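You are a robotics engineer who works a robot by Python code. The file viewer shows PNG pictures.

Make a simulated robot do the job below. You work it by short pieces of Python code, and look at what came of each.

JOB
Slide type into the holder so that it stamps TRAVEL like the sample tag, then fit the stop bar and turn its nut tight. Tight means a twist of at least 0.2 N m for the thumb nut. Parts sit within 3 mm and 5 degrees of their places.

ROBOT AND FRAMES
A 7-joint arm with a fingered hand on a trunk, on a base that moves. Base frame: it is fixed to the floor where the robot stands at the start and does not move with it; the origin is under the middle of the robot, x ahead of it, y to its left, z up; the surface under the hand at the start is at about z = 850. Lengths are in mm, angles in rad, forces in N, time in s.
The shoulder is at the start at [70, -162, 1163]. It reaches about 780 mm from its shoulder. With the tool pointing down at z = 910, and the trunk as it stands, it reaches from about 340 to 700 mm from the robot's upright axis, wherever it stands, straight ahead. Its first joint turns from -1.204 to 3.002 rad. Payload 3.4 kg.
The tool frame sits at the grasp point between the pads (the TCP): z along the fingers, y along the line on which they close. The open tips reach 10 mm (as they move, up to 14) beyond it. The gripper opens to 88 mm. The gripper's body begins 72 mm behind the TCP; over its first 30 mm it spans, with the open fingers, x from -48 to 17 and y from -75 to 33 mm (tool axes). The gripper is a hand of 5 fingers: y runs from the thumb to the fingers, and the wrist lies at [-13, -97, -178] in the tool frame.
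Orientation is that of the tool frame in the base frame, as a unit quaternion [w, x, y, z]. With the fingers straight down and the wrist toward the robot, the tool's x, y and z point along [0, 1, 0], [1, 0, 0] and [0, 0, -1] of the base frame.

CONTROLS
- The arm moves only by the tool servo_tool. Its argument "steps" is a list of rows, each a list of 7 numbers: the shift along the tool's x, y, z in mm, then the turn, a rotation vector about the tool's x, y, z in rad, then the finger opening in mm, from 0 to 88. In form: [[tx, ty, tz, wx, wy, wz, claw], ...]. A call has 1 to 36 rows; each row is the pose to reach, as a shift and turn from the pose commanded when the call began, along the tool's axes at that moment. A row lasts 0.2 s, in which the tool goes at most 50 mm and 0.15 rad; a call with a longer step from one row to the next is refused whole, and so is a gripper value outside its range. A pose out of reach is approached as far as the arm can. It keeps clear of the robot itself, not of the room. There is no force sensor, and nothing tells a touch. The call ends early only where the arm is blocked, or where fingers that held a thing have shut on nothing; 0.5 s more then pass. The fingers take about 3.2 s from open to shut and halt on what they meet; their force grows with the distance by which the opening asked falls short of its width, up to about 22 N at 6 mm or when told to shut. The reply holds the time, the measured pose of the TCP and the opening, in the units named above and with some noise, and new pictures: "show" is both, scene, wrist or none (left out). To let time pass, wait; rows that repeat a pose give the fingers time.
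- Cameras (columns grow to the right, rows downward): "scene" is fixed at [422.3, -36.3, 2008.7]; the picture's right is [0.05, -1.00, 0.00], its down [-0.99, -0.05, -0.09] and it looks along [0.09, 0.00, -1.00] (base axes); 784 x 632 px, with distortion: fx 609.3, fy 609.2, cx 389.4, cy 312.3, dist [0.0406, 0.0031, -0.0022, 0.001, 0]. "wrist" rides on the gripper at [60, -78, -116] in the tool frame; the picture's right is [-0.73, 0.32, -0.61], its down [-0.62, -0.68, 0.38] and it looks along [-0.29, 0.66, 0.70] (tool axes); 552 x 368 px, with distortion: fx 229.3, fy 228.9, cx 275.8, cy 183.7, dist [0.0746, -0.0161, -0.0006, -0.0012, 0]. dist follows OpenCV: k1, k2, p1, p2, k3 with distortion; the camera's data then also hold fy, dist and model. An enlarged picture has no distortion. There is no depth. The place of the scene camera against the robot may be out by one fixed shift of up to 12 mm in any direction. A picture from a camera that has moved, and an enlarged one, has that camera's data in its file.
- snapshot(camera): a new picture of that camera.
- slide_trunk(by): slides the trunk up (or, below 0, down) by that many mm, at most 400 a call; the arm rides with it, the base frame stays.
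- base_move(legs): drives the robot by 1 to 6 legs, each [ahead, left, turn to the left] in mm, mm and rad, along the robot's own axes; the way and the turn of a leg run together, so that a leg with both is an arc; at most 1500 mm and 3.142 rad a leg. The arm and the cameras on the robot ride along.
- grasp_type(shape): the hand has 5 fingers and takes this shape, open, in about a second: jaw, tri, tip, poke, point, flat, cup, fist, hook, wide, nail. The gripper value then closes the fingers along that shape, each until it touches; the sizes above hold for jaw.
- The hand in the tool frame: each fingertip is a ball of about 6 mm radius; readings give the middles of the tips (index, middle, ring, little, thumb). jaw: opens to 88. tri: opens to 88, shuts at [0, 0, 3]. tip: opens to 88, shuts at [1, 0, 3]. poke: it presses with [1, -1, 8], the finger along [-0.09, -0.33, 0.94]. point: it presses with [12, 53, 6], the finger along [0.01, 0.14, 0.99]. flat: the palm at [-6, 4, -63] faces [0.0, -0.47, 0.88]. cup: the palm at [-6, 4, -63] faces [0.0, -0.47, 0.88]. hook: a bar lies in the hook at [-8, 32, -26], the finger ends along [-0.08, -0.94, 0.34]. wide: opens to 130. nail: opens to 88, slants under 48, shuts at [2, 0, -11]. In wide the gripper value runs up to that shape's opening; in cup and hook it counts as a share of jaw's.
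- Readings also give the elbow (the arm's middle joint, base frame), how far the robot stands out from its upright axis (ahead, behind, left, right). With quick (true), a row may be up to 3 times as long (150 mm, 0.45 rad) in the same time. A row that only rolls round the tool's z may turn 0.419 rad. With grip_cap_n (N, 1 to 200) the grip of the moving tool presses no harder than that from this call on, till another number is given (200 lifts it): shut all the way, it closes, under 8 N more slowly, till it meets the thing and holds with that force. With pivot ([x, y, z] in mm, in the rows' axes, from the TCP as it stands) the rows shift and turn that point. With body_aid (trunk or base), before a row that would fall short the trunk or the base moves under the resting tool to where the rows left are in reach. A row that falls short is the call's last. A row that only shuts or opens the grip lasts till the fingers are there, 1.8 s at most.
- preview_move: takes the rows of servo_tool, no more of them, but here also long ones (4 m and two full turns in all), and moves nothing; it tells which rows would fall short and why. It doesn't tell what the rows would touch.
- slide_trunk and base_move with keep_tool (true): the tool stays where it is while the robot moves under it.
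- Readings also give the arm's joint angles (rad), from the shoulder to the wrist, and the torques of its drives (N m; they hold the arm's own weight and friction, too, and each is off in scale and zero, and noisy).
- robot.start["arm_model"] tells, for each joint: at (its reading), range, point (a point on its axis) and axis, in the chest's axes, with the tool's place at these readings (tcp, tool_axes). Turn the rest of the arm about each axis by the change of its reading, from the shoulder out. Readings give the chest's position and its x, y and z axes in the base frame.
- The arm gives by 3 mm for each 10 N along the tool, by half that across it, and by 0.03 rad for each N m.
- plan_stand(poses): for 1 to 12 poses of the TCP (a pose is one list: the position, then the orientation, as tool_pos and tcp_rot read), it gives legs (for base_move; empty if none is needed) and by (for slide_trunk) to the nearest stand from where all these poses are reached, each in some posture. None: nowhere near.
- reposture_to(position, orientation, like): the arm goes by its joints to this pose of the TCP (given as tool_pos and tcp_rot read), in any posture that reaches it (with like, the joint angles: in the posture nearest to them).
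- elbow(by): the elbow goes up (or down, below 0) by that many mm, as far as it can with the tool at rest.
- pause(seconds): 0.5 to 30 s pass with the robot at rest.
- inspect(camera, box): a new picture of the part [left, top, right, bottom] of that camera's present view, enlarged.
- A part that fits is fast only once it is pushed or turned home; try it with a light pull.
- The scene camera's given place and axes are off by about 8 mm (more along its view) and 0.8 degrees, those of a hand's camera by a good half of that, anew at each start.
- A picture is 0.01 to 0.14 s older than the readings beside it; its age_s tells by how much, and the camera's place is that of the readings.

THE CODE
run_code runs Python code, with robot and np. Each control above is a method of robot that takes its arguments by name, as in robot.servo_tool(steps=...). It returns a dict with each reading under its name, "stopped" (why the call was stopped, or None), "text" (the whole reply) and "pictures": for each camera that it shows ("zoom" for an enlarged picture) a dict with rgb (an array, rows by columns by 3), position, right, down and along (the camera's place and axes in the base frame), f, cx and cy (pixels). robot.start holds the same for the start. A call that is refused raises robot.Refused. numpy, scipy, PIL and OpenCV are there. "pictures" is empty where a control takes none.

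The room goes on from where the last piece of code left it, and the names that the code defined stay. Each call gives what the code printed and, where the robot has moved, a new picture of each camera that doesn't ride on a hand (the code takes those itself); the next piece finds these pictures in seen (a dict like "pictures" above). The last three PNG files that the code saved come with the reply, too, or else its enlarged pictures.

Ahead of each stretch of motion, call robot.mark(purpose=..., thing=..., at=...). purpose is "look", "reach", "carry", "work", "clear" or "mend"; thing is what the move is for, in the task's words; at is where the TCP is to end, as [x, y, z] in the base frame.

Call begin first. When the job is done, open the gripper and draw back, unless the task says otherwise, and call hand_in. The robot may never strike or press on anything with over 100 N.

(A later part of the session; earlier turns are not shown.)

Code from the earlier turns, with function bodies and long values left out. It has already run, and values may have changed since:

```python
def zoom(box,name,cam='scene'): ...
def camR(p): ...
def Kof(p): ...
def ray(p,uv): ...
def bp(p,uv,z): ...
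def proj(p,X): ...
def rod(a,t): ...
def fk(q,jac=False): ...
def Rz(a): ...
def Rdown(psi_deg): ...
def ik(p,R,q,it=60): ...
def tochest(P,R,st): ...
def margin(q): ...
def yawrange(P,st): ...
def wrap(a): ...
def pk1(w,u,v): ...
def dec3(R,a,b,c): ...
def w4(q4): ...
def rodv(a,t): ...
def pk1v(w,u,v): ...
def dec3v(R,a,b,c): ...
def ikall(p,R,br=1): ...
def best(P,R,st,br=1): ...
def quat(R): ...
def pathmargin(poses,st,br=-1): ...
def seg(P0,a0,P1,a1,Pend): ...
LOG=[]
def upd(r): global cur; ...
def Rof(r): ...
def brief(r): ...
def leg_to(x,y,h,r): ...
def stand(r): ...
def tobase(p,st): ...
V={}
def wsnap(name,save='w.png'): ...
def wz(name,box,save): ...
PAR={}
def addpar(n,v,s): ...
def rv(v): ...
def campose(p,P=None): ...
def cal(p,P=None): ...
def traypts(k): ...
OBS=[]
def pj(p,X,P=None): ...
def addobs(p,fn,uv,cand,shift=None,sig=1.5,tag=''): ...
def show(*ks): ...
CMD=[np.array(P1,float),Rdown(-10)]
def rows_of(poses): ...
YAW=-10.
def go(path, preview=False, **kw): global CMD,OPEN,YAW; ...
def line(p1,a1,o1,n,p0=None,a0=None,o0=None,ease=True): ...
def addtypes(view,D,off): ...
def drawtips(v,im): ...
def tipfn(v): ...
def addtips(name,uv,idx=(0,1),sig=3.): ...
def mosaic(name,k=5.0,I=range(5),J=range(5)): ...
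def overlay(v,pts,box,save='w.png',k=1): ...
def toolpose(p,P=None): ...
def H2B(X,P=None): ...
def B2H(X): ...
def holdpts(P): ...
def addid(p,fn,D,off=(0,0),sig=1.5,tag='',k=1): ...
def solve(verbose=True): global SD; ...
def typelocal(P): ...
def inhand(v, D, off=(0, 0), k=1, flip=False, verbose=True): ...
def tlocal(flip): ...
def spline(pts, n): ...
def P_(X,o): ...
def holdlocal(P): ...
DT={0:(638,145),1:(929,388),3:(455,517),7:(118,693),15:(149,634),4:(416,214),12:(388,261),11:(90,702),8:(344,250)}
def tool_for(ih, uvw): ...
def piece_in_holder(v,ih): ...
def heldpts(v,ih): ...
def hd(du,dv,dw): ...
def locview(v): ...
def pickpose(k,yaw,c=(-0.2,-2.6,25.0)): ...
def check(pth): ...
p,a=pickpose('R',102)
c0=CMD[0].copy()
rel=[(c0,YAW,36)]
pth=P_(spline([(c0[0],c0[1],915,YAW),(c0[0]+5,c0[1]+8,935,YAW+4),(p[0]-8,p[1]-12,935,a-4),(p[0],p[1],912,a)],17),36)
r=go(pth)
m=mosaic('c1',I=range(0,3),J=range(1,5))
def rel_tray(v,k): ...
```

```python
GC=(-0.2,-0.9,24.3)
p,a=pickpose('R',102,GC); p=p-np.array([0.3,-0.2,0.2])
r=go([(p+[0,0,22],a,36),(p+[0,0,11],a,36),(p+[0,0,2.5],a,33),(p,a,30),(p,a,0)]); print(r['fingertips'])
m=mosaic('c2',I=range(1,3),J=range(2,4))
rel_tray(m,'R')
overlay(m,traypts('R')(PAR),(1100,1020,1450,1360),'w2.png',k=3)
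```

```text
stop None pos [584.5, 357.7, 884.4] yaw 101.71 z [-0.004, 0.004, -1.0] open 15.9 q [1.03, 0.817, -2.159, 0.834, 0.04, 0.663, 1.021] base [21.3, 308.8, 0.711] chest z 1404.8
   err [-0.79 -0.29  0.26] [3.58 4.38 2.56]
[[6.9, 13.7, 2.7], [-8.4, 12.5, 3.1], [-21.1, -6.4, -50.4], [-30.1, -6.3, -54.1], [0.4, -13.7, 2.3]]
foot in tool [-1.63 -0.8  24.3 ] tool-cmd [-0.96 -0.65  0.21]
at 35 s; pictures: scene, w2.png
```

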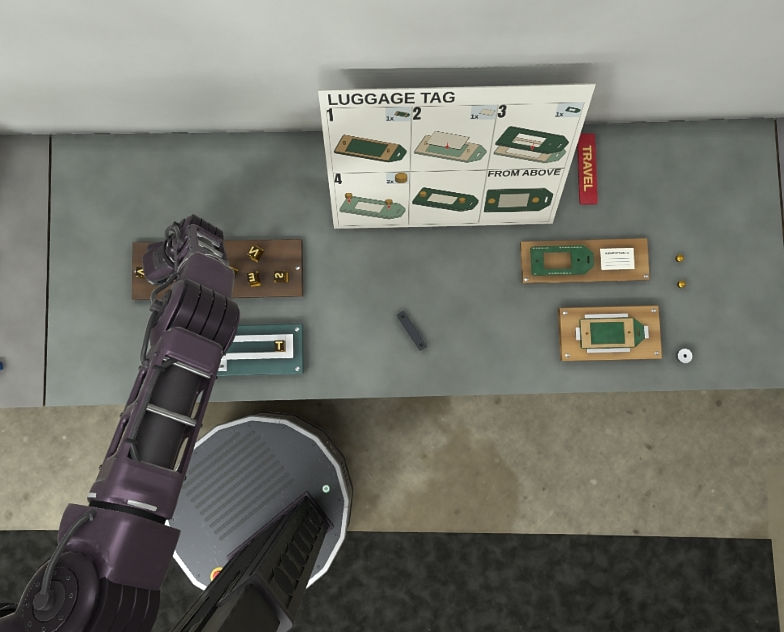

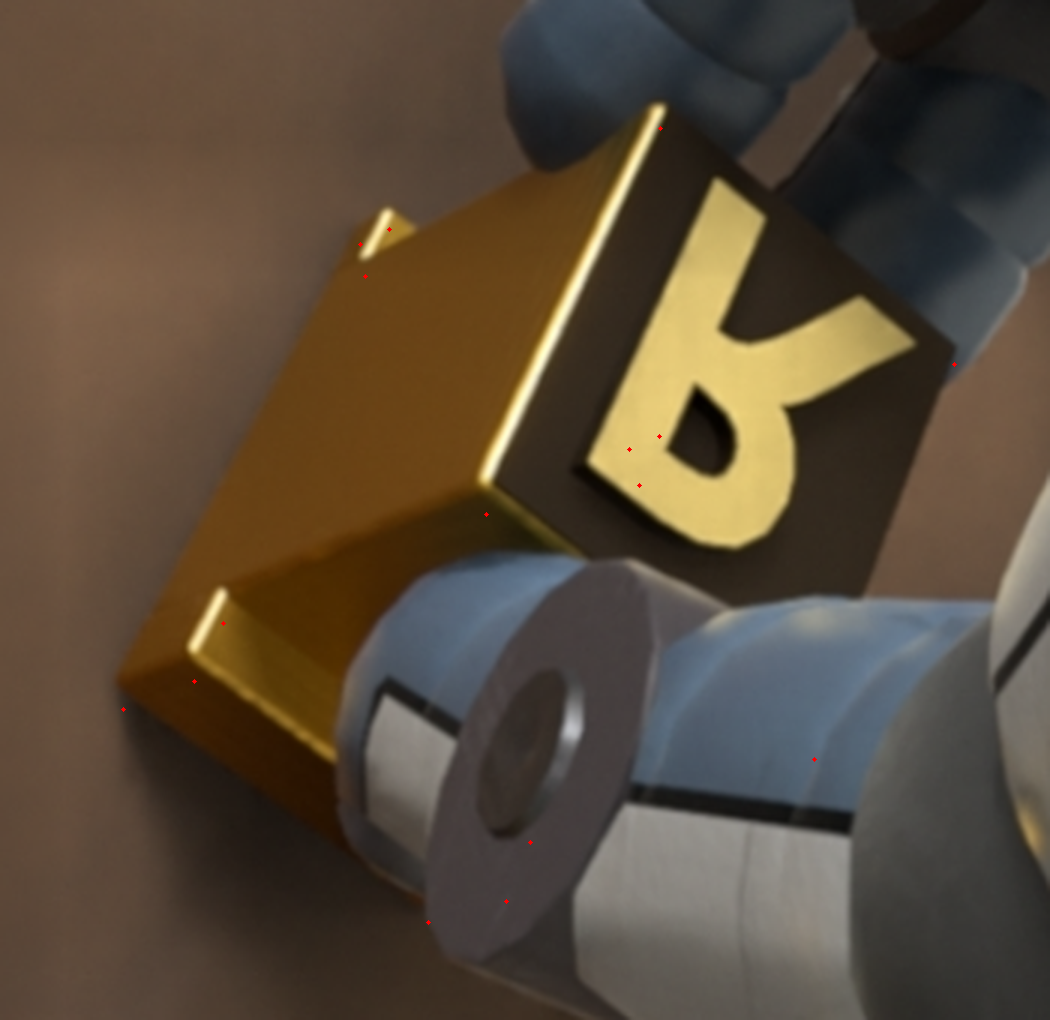

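```python
DT={0:(660,106),1:(956,348),3:(486,481),7:(193,650),15:(222,592),4:(389,211),12:(364,257),11:(119,679),8:(356,229)}
ih=inhand(m,DT,(1100,1020),3,flip=True)
p,a=tool_for(ih,[0,30,6]); print(p,a); c0=CMD[0].copy()
def carry(p,a,n):
    c0=CMD[0].copy(); d=a-YAW
    return P_(spline([(c0[0],c0[1],916,YAW),(c0[0],c0[1],930,YAW+0.02*d),(*(c0[:2]*.5+p[:2]*.5),932,YAW+.5*d),(p[0],p[1],928,a-0.02*d),(p[0],p[1],912,a),(*p,a)],n),0)
pth=carry(p,a,17); print(np.array([np.r_[x[0],x[1]] for x in pth]))
if check(pth):
    print(go([(p,a,0),(p+hd(0,-115,-6),a,0)],preview=True))
    robot.mark(purpose='carry',thing='type R',at=[float(x) for x in p])
    r=go(pth)
    m=mosaic('c3',I=range(0,3),J=range(1,5))
    piece_in_holder(m,ih)
    overlay(m,holdpts(PAR),(400,600,1600,1750))
    overlay(m,heldpts(m,ih),(1100,1020,1450,1360),'w2.png',k=3)
```

```text
foot centre in tool [-1.15  0.06 24.65] rot deg [0.86 0.18 1.16] sd [0.17 0.25 0.42 4.07 4.37 3.97] res [ 0.87 -0.19 -1.63 -0.31  0.48 -0.37 -0.58  0.41 -0.41  0.73 -0.13  0.08  0.11  0.14  0.06  0.3   1.29 -0.84]
[454.58 288.28 893.95] 184.75021623826296
[[585.29 357.99 888.42 101.56]
 [585.29 357.99 901.26 101.64]
 [585.29 357.99 918.36 102.05]
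 [578.4  354.31 928.16 107.19]
 [566.6  348.02 930.16 114.59]
 [554.55 341.6  930.93 122.  ]
 [542.43 335.13 931.24 129.41]
 [530.31 328.67 931.33 136.81]
 [518.19 322.2  931.22 144.22]
 [506.07 315.74 930.9  151.62]
 [493.95 309.28 930.38 159.03]
 [481.85 302.82 929.61 166.43]
 [469.87 296.43 928.14 173.83]
 [458.36 290.29 924.75 181.14]
 [454.58 288.28 911.06 184.49]
 [454.58 288.28 898.23 184.74]
 [454.58 288.28 893.95 184.75]]
17 rows; max step 17.1 0.129
every row is in reach
every row is in reach
fingertips at the last pose, as now bent (base frame): [[448.0, 165.0, 885.0], [448.0, 180.0, 885.0], [466.0, 195.0, 938.0], [466.0, 204.0, 943.0], [476.0, 175.0, 886.0]]
stop None pos [455.2, 286.9, 893.6] yaw -175.38 z [-0.001, -0.001, -1.0] open 15.1 q [1.101, 0.88, -2.154, 1.269, -0.948, 1.007, 0.649] base [21.3, 308.8, 0.711] chest z 1405.8
   err [ 0.62 -1.38 -0.35] [-1.47  1.35 -2.27]
foot [ 0.42 29.09  5.45] rot deg [ 0.27  0.83 -0.07] corner z [5.3  5.22 5.59 5.68] tool-cmd [ 0.48 -0.84 -0.55]
at 39 s; pictures: scene, w.png, w2.png
```

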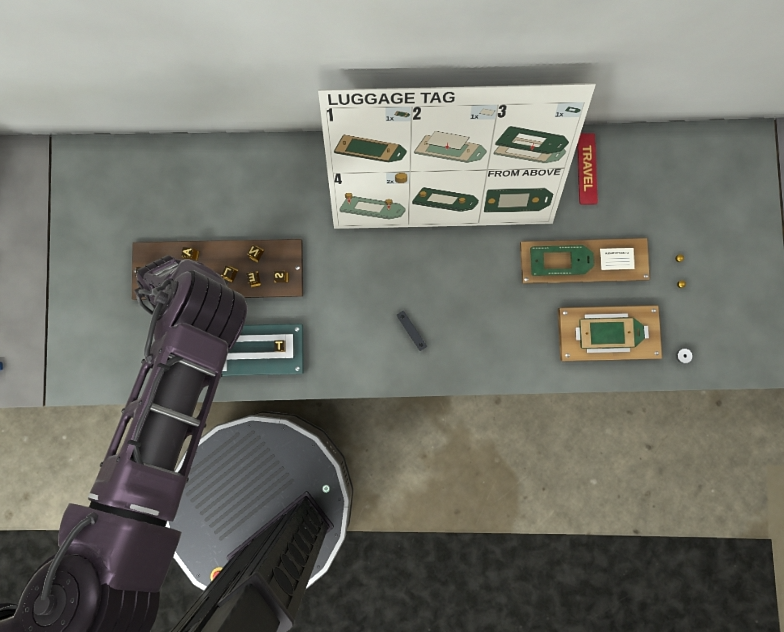

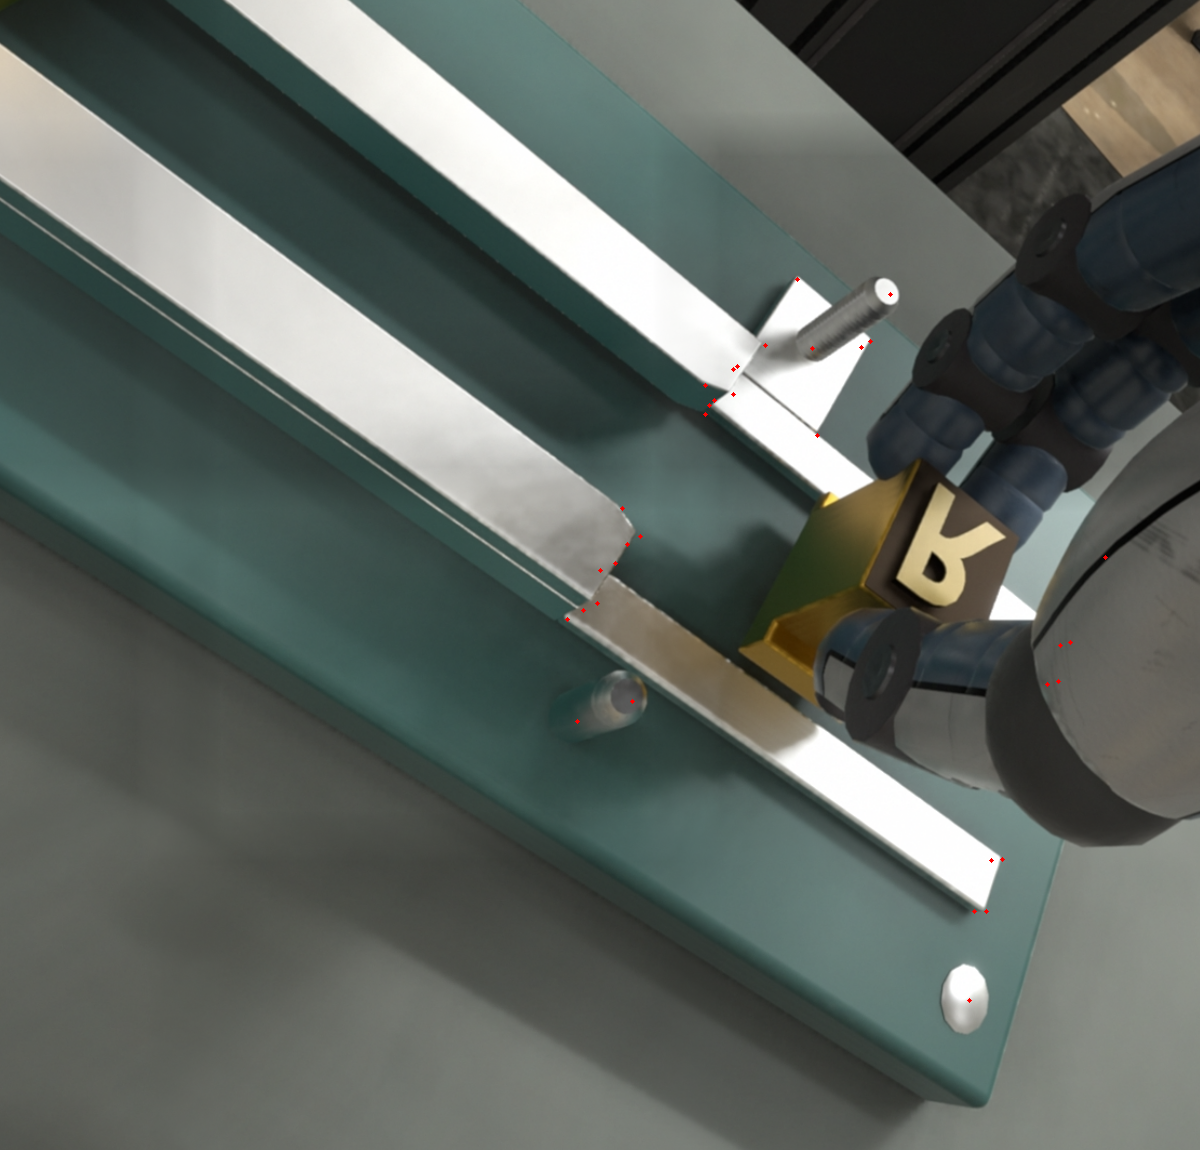

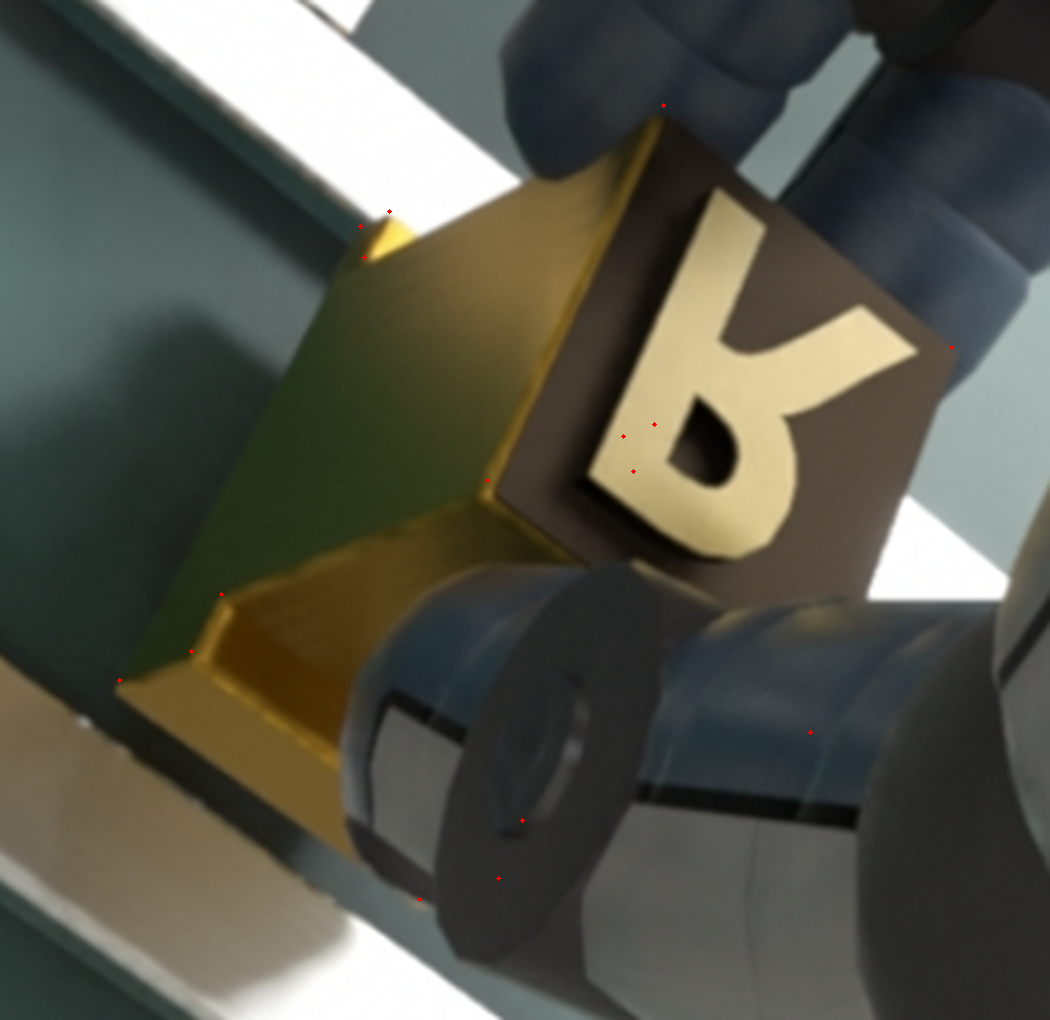

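```python
addid(m,holdpts,{0:(983,909),1:(1000,858),18:(965,999),16:(627,694),17:(886,291),36:(868,339),37:(795,277),38:(815,431),9:(761,343),8:(728,391),7:(700,381),5:(635,531),6:(617,503),4:(591,597),26:(565,614),28:(712,403)},(400,600),tag='c3',sig=1.5)
solve(); show('he','hold','vc3')
DT={0:(661,116),1:(957,356),3:(487,492),7:(196,660),15:(224,602),4:(391,217),12:(366,262),11:(118,689),8:(358,234)}
ih=inhand(m,DT,(1100,1020),3,flip=True); X=piece_in_holder(m,ih)
overlay(m,holdpts(PAR),(930,850,1330,1350),k=2.4)
```

```text
cost 151.04612549931505 bad [('a1S', [-0.2, -1.1, 1.3, 4.9, 1.3, -0.5, 0.2, -0.1]), ('b4', [-1.9, -5.1, 2.5, 2.8, -0.0, 0.4, -0.5, -1.2, -0.8, 0.6, 0.0, -0.7, 1.7, 1.5, -0.4, 0.1]), ('c3', [-0.2, -0.1, -0.6, -1.2, 0.2, -0.8, 0.2, 1.3, 0.5, -0.2, -0.1, 0.1, 0.1, -0.2, -0.2, 0.9, 0.2, -0.7, 1.0, 0.1, 1.3, -0.1, 1.1, 0.7, 0.1, 0.2, 1.3, 1.0, -2.2, 0.4, -5.8, -1.6])]
he [-1.62  6.02  3.69 -2.49  4.16 -7.39] +- [0.27 0.27 0.36 1.43 1.36 1.77]
hold [456.31 259.28   3.63 863.21] +- [0.21 0.21 0.09 0.5 ]
vc3 [ 0.05  0.37 -0.03 -0.93  0.26  2.16] +- [0.31 0.28 0.26 1.79 1.86 1.42]
foot centre in tool [-1.48 -0.15 24.68] rot deg [0.56 0.24 0.88] sd [0.17 0.25 0.42 4.06 4.38 3.98] res [ 0.93 -0.55 -1.27 -0.3   0.44  0.07 -1.12  0.3  -0.61  0.5  -0.32  0.07 -0.08  0.58  0.93 -0.09  1.15 -0.62]
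foot [ 0.72 29.97  5.48] rot deg [0.38 0.51 0.3 ] corner z [5.42 5.3  5.53 5.65] tool-cmd [ 0.54 -0.47 -0.58]
at 39 s; pictures: w.png
```

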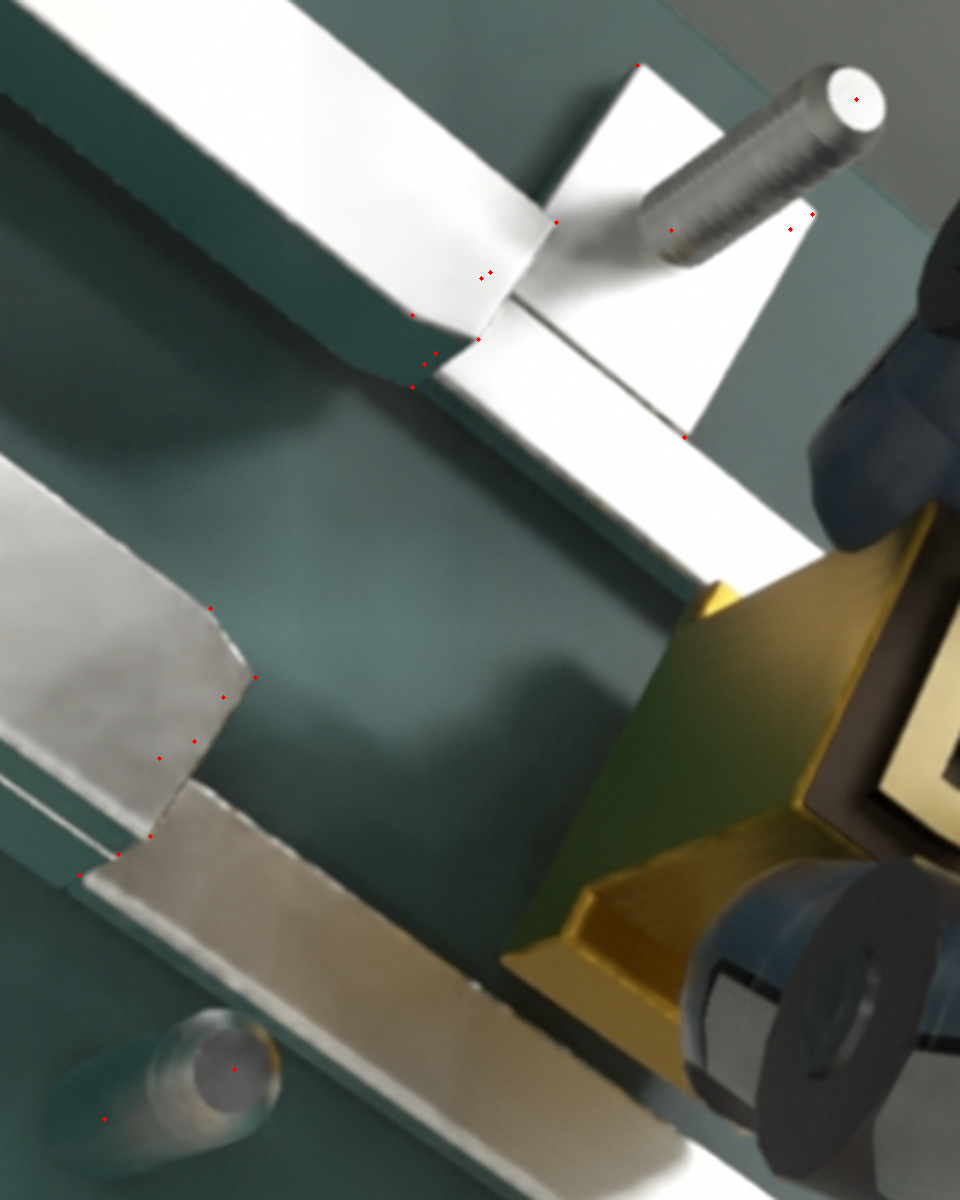

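```python
def start_in(X,dyaw=0,press=0.25,vend=6.0):
    f=X[8:12].mean(0); c0=CMD[0].copy(); a=YAW+dyaw; du=-f[0]; dw=-f[2]-press; dv=vend-f[1]
    return go([(c0+hd(du*.8,-.5,dw*.45),a,0),(c0+hd(du,-3,dw*.85),a,0),(c0+hd(du,dv*.4,dw),a,0),(c0+hd(du,dv*.74,dw),a,0),(c0+hd(du,dv,dw),a,0)])
robot.mark(purpose='work',thing='type R',at=[float(x) for x in CMD[0]+hd(-.7,-113,-5.7)])
r=start_in(X,-0.3); print(r['fingertips'],r['joint torques'],LOG[-2]['joint torques'])
m=mosaic('c4',I=range(1,3),J=range(2,5))
piece_in_holder(m,ih)
overlay(m,holdpts(PAR),(900,850,1650,1750),k=1.3)
overlay(m,heldpts(m,ih),(1100,1020,1450,1360),'w2.png',k=3)
```

```text
stop None pos [455.9, 263.0, 887.9] yaw -175.38 z [-0.003, -0.0, -1.0] open 15.1 q [1.072, 0.923, -2.152, 1.264, -0.949, 1.0, 0.597] base [21.3, 308.9, 0.711] chest z 1405.8
   err [ 0.53 -1.31 -0.32] [-0.11  2.83  2.96]
[[6.5, 13.7, 2.4], [-7.9, 12.8, 4.6], [-20.6, -3.9, -55.0], [-30.5, -4.1, -58.6], [-0.4, -15.2, 2.8]] [9.66, 2.37, 2.46, -1.69, 0.2, 0.44, 0.05] [10.24, 1.63, 3.07, -1.27, 0.31, 0.51, 0.1]
foot [-1.03  5.32 -0.22] rot deg [0.23 0.37 0.17] corner z [-0.27 -0.34 -0.17 -0.1 ] tool-cmd [-0.38 -1.27 -0.55]
at 40 s; pictures: scene, w.png, w2.png
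```

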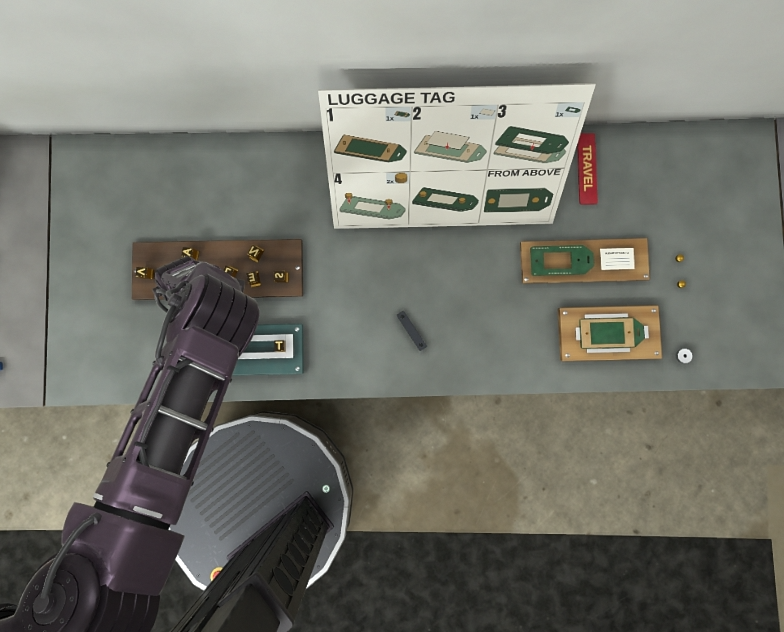

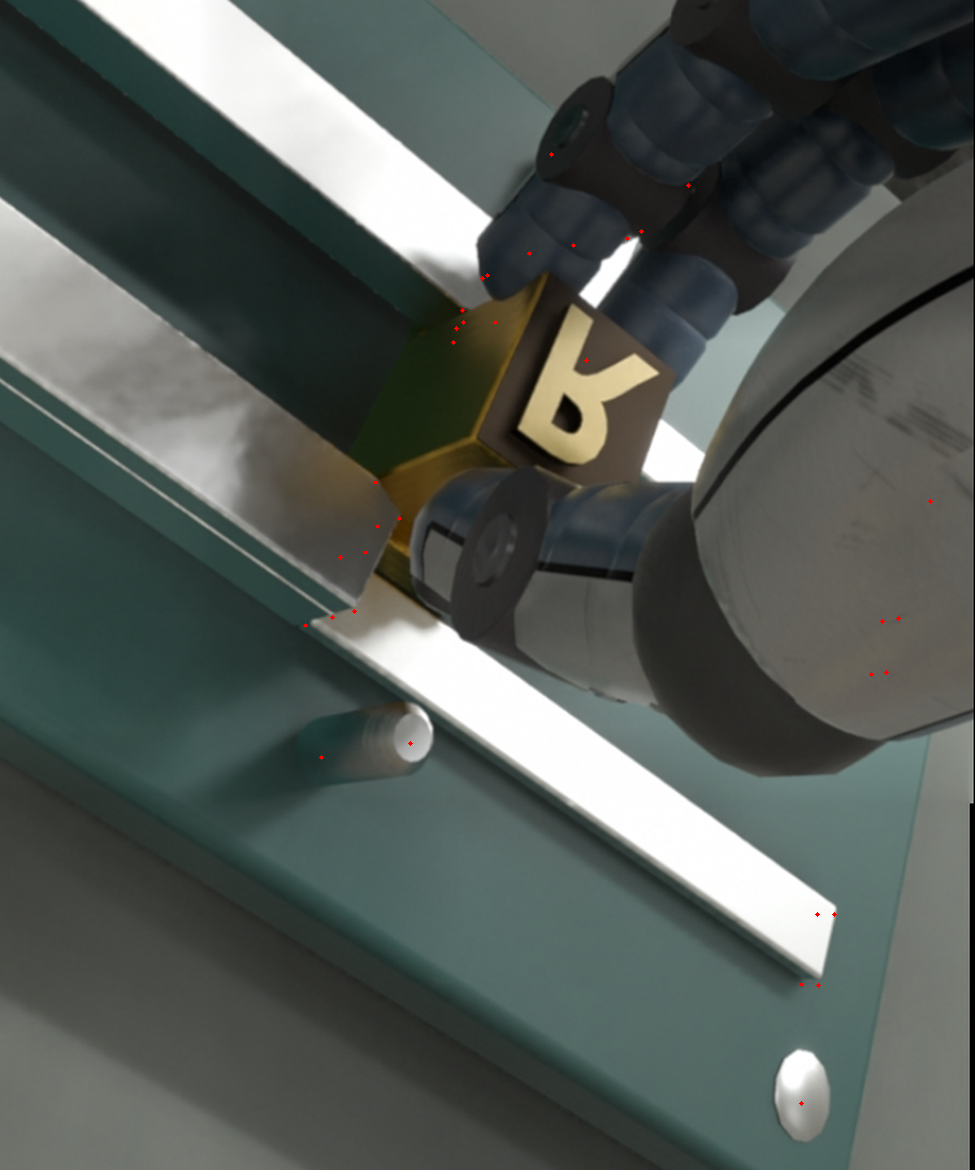

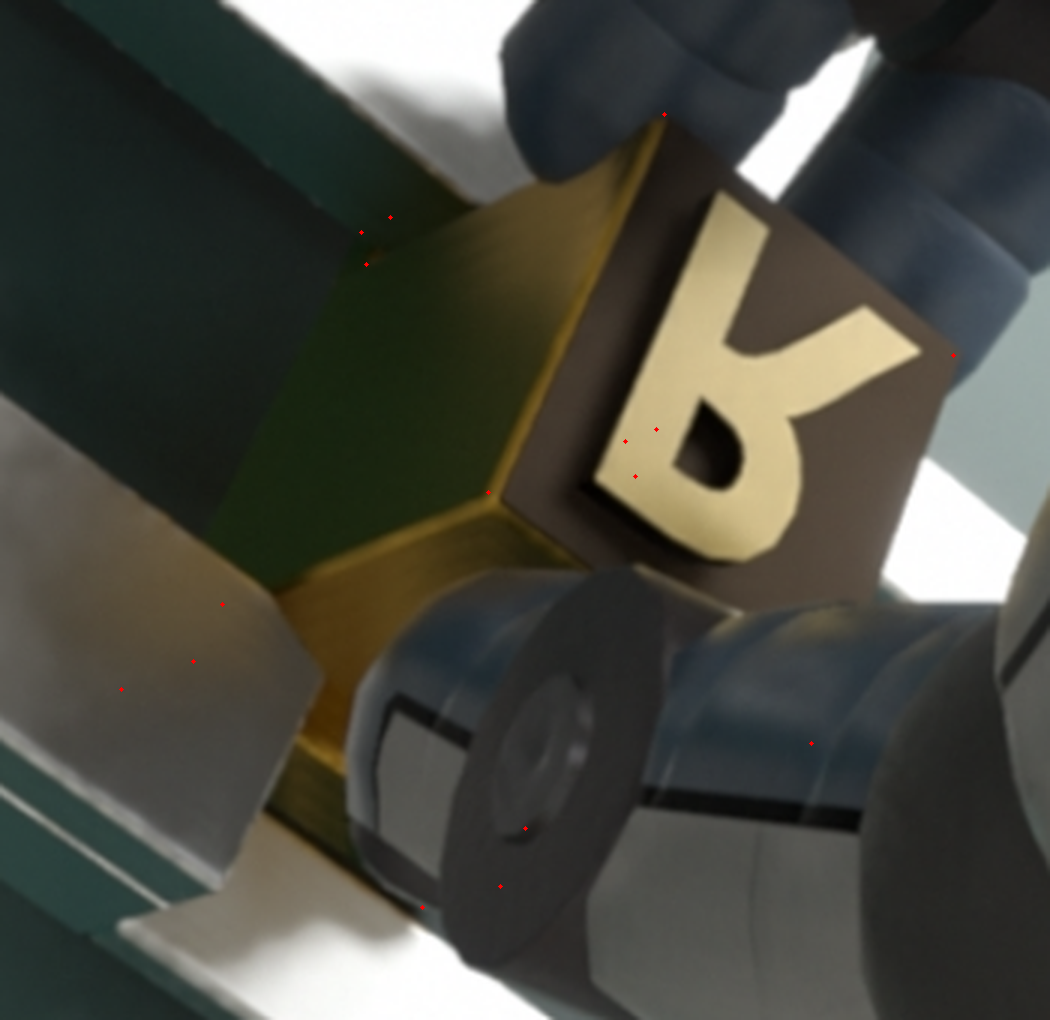

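```python
addid(m,holdpts,{0:(820,977),1:(836,907),18:(802.5,1095),16:(412,737),5:(398,516),4:(355,606),26:(311,622)},(900,850),k=1.3,tag='c4',sig=1.5)
locview(m); X=piece_in_holder(m,ih)
def slide_to(X,vt,over=0.4,dw=0.0):
    f=X[8:12].mean(0); c0=CMD[0].copy(); D=f[1]-vt+over; du=float(np.clip(-f[0],-1.3,1.3))
    n=max(3,int(np.ceil(D/17))+3); s=np.arange(1,n+1)/n; s=0.25*s+0.75*s*s*(3-2*s)
    return go([(c0+hd(du,-D*t,dw),YAW,0) for t in s])
r=slide_to(X,-83.2); print(r['fingertips'],r['joint torques'])
m=mosaic('c5',I=range(1,3),J=range(1,5))
piece_in_holder(m,ih)
overlay(m,holdpts(PAR),(650,700,1650,1750))
overlay(m,heldpts(m,ih),(1100,1020,1450,1360),'w2.png',k=3)
```

```text
vc4 [ 0.63 -0.06  0.45 -2.74 -0.5  -2.7 ] sd [0.24 0.25 0.5  3.26 3.77 2.19] maxres 1.8
foot [-0.4   5.15  0.23] rot deg [0.38 0.39 0.01] corner z [0.2  0.08 0.26 0.37] tool-cmd [ 0.24 -1.33 -0.1 ]
stop None pos [461.3, 176.6, 888.5] yaw -175.38 z [-0.003, -0.0, -1.0] open 14.9 q [0.997, 1.082, -2.138, 1.244, -0.948, 1.009, 0.412] base [21.3, 308.9, 0.711] chest z 1405.9
   err [-0.08  0.84  0.28] [-0.11  2.83  2.96]
[[6.5, 13.7, 2.4], [-7.9, 12.8, 4.6], [-20.6, -3.9, -55.0], [-30.5, -4.1, -58.6], [-0.4, -15.2, 2.8]] [8.09, 4.39, 1.88, -1.99, -0.04, 0.5, 0.15]
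foot [ -0.22 -82.07   0.69] rot deg [0.29 0.45 0.15] corner z [0.63 0.55 0.75 0.84] tool-cmd [-0.1   0.14  0.36]
at 42 s; pictures: scene, w.png, w2.png
```

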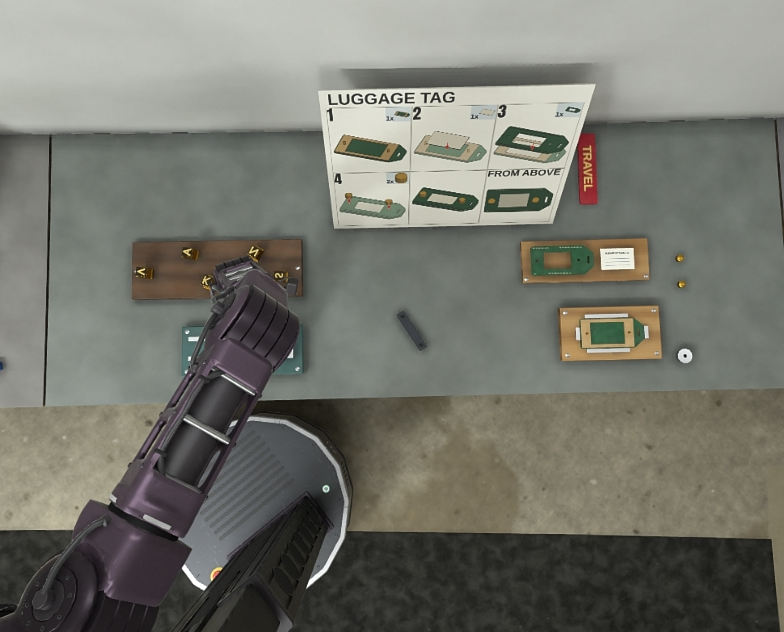

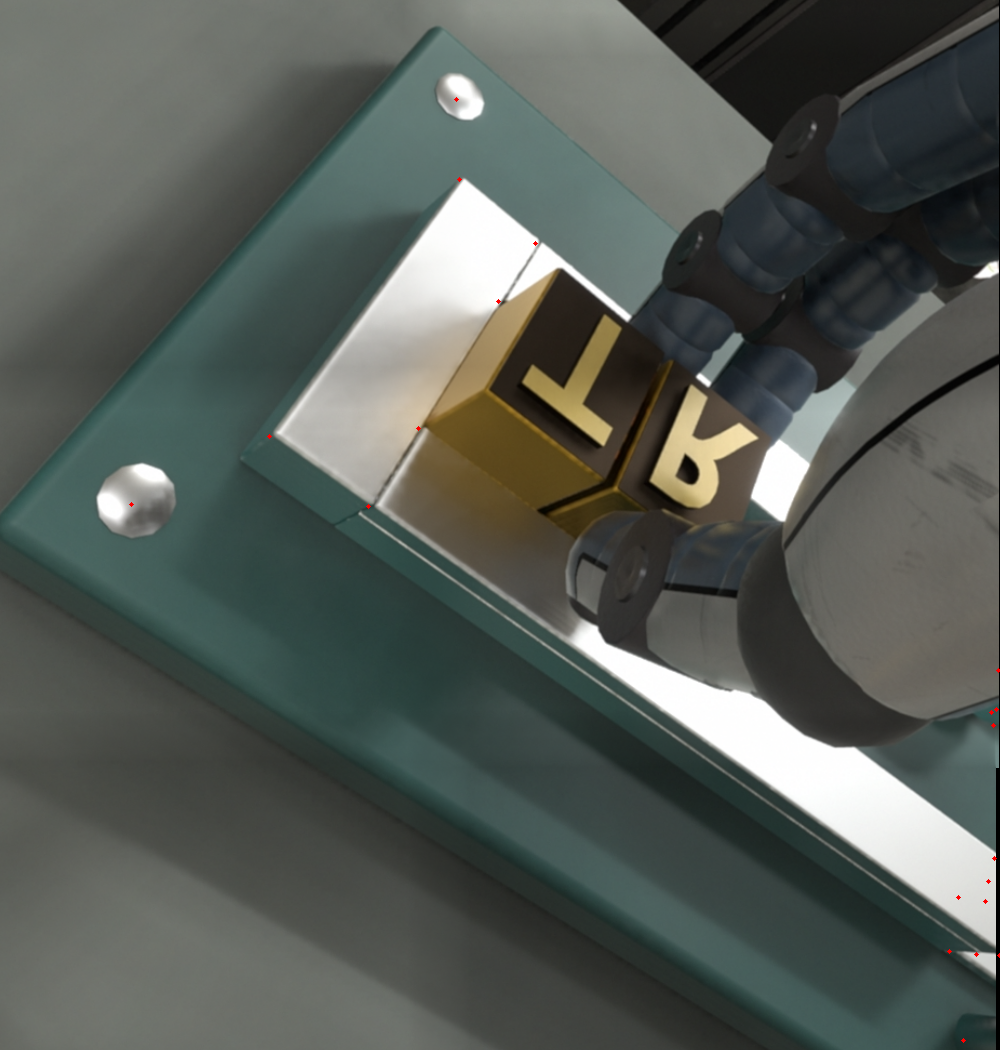

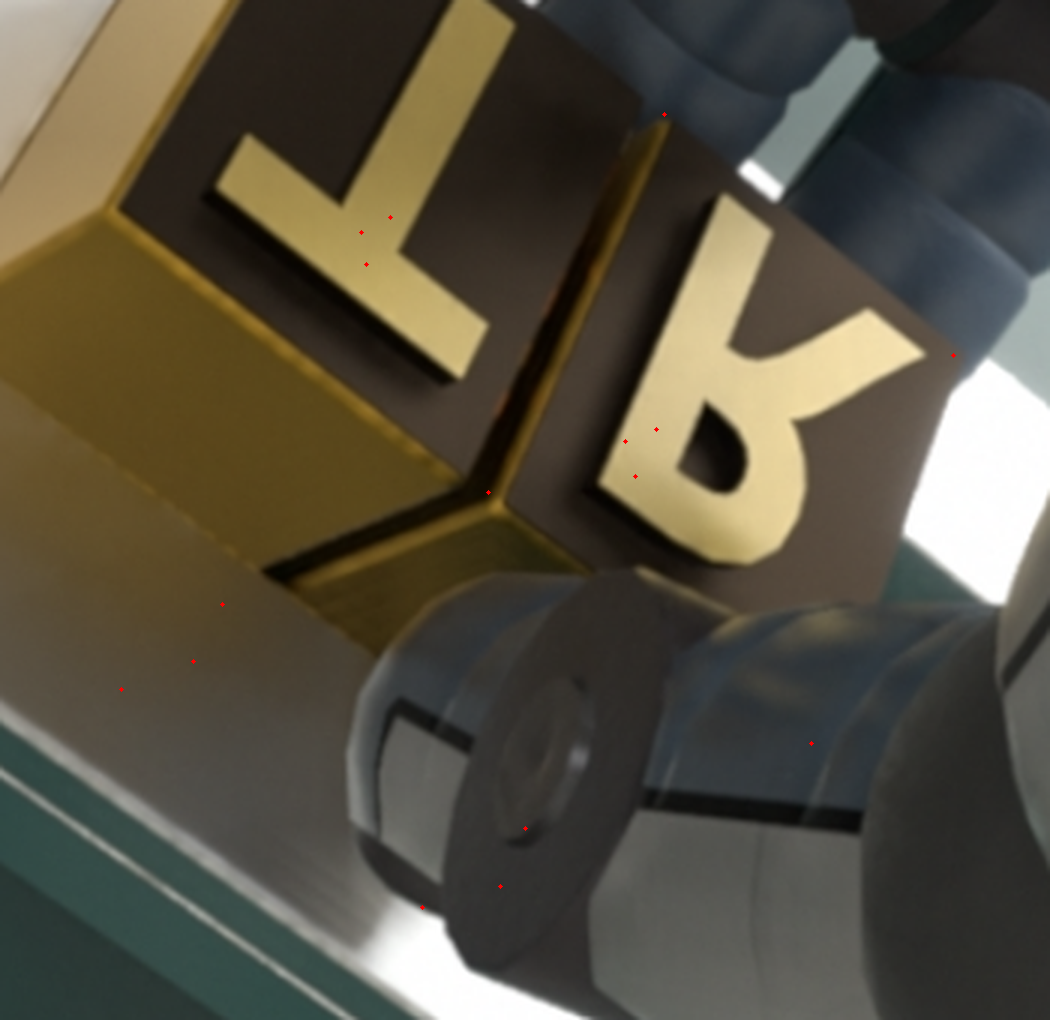

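```python
def to_next(prev,k,yaw,n,o=34):
    p,a=pickpose(k,yaw,GC); c0=CMD[0].copy(); d=a-YAW
    pth=P_(spline([(c0[0],c0[1],908,YAW),(c0[0],c0[1],922,YAW+.02*d),(*(c0[:2]+p[:2])/2,926,YAW+.5*d),(p[0],p[1],922,a-.01*d),(p[0],p[1],905,a)],n),o)
    if not check([(c0,YAW,o)]+pth+[(p,a,o)]): return
    robot.mark(purpose='clear',thing='type '+prev,at=[float(x) for x in c0])
    go([(c0,YAW,o)])
    robot.mark(purpose='reach',thing='type '+k,at=[float(x) for x in p])
    return go(pth)
r=to_next('R','A',84,17)
if r:
    m=mosaic('d1',I=range(1,3),J=range(2,5))
    overlay(m,np.vstack([traypts(k)(PAR)[:8] for k in 'VAK']),(1000,950,1450,1450),k=2); rel_tray(m,'A')
```

```text
19 rows; max step 20.7 0.132
every row is in reach
stop None pos [461.8, 176.4, 888.3] yaw -175.38 z [-0.003, -0.0, -1.0] open 33.9 q [0.998, 1.082, -2.138, 1.244, -0.949, 1.009, 0.412] base [21.3, 308.8, 0.711] chest z 1405.6
   err [0.42 0.64 0.08] [-0.11  2.83  2.96]
stop None pos [629.4, 339.8, 904.7] yaw 83.92 z [-0.008, 0.006, -1.0] open 33.9 q [0.963, 0.915, -1.901, 0.846, -0.168, 0.557, 1.333] base [21.3, 308.8, 0.711] chest z 1405.1
   err [-0.82  0.29 -0.3 ] [6.43 7.65 4.29]
foot in tool [-2.55 -0.94 45.03] tool-cmd [-2.01  0.06  0.01]
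at 48 s; pictures: scene, w.png
```

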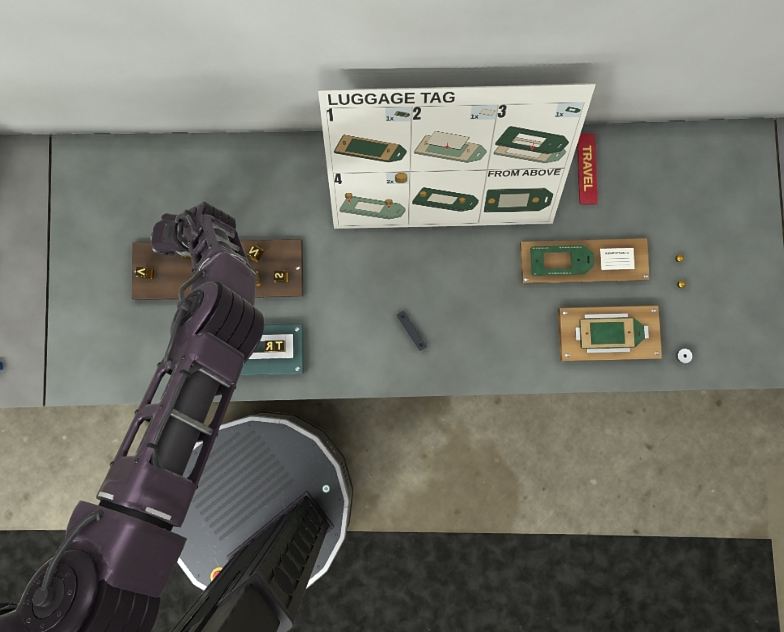

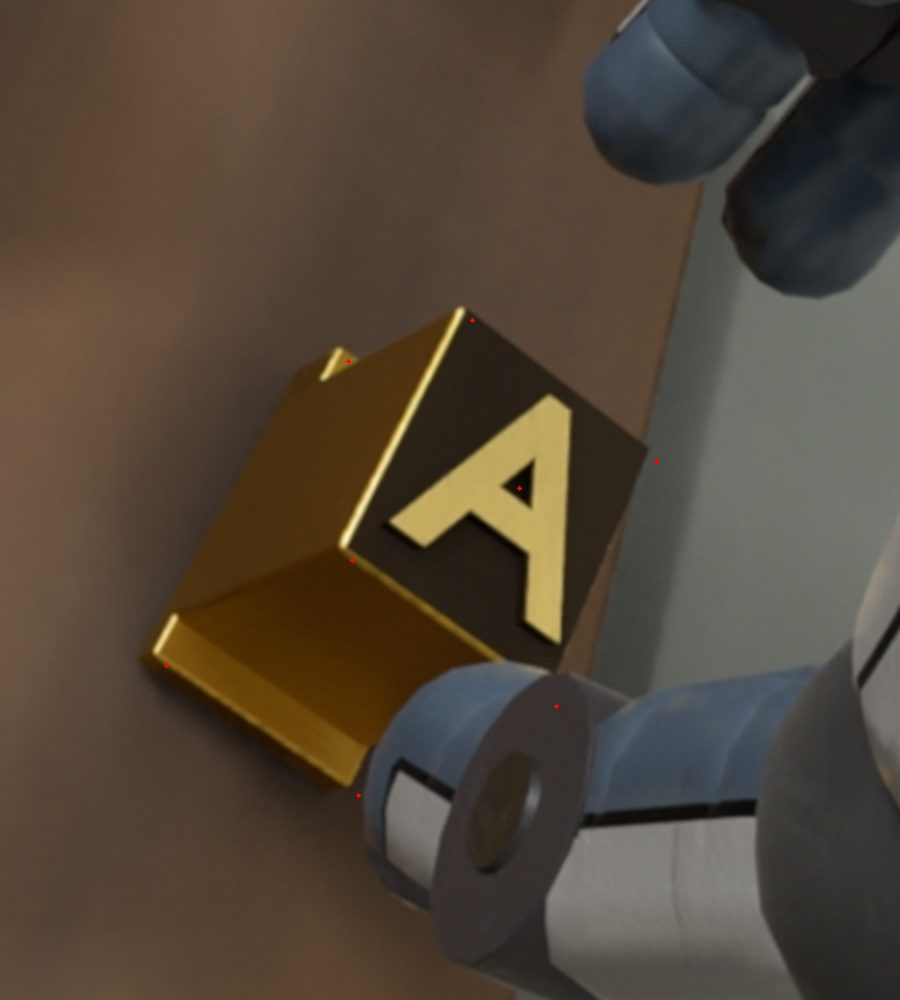

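```python
addid(m,traypts('A'),{0:(462,308),1:(648,449),3:(343,546),4:(340,349),7:(156,653),6:(348,785),15:(175,616)},(1000,950),k=2,tag='d1',sig=1.2)
locview(m); e=rel_tray(m,'A')
def grab(k,e,o=34):
    p,a=pickpose(k,YAW,GC); p=p-e*[1,1,.5]
    r=go([(p+[0,0,15],a,o),(p+[0,0,6],a,o),(p+[0,0,1],a,30),(p,a,30),(p,a,0)]); print(r['fingertips']); return r
r=grab('A',e)
m=mosaic('d2',I=range(2,3),J=range(2,4))
overlay(m,traypts('A')(PAR),(1100,1020,1450,1360),'w2.png',k=3)
```

```text
vd1 [ 0.99 -0.42 -0.07 -0.12 -0.86  0.89] sd [0.24 0.26 0.5  3.34 3.34 3.22] maxres 0.6
foot in tool [-1.48 -0.62 44.97] tool-cmd [-1.01 -0.36 -0.05]
stop None pos [629.6, 340.9, 884.2] yaw 84.04 z [-0.008, 0.006, -1.0] open 16.6 q [0.887, 0.829, -1.848, 0.674, -0.131, 0.628, 1.276] base [21.3, 308.8, 0.711] chest z 1405.1
   err [-1.64  1.03 -0.09] [6.43 7.65 6.29]
[[6.9, 11.5, 2.8], [-7.0, 12.0, 2.6], [-20.9, -6.1, -50.5], [-29.9, -6.6, -54.9], [-0.4, -16.7, 1.6]]
at 51 s; pictures: scene, w2.png
```

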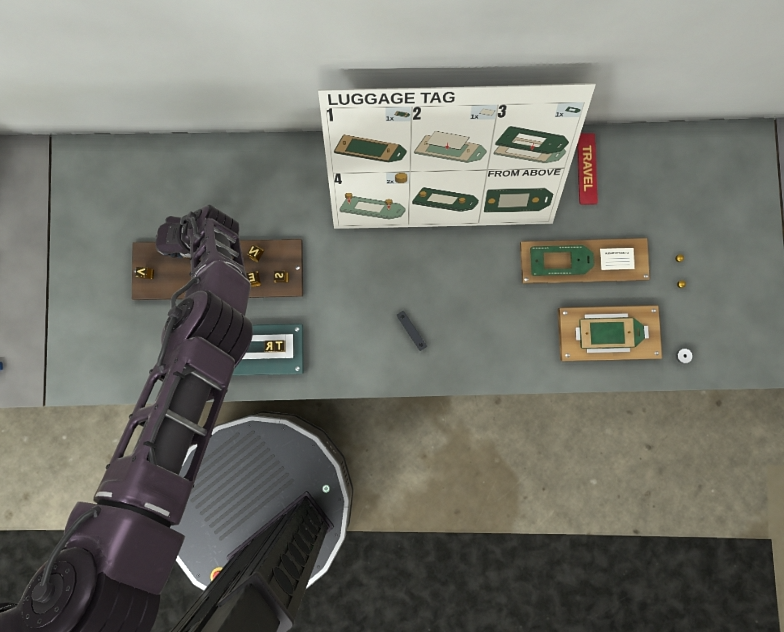

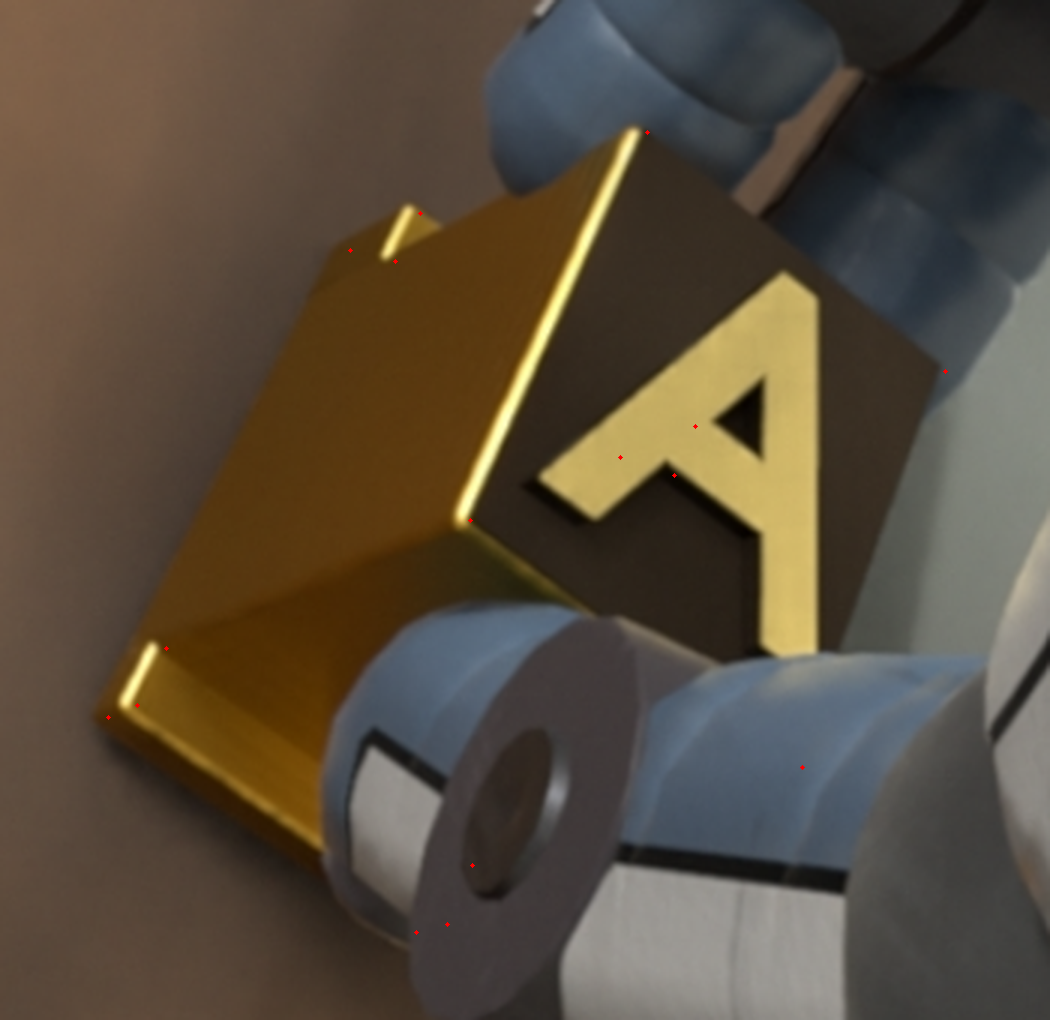

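```python
DT={0:(635,131),1:(943,368),3:(462,519),7:(125,705),15:(154,647),4:(410,208),12:(385,257),11:(94,717),8:(334,246)}
ih=inhand(m,DT,(1100,1020),3,flip=False)
p,a=tool_for(ih,[0,30,6]); print(p,a)
pth=carry(p,a,17)
ok=check(pth+[(p+hd(0,-d,-6),a,0) for d in (5,30,60,96)])
if ok:
    robot.mark(purpose='carry',thing='type A',at=[float(x) for x in p])
    r=go(pth)
    m=mosaic('d3',I=range(1,3),J=range(1,5))
    piece_in_holder(m,ih)
    overlay(m,holdpts(PAR),(600,750,1600,1750))
    overlay(m,heldpts(m,ih),(1100,1020,1450,1360),'w2.png',k=3)
```

```text
foot centre in tool [-0.42 -2.24 23.35] rot deg [ 0.29 -0.11  0.1 ] sd [0.16 0.23 0.39 4.2  4.41 4.02] res [ 1.47 -0.98 -1.54 -0.04 -0.15  0.35 -0.37  0.4  -0.08  0.2  -0.59  0.12 -0.38 -0.02  0.35  0.09  1.32 -0.16]
[456.61 289.78 892.56] 3.7225823006117915
21 rows; max step 36.0 0.124
every row is in reach
stop None pos [455.4, 289.7, 894.3] yaw 3.89 z [-0.006, -0.0, -1.0] open 16.6 q [0.62, 1.07, -1.806, 1.934, -0.089, -1.243, 2.293] base [21.3, 308.8, 0.711] chest z 1404.7
   err [-1.21 -0.08  1.74] [-0.18  5.65  2.9 ]
foot [-1.23 29.67  7.47] rot deg [-0.05  0.55  0.14] corner z [7.34 7.35 7.6  7.58] tool-cmd [-1.1  -0.42  1.46]
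at 55 s; pictures: scene, w.png, w2.png
```

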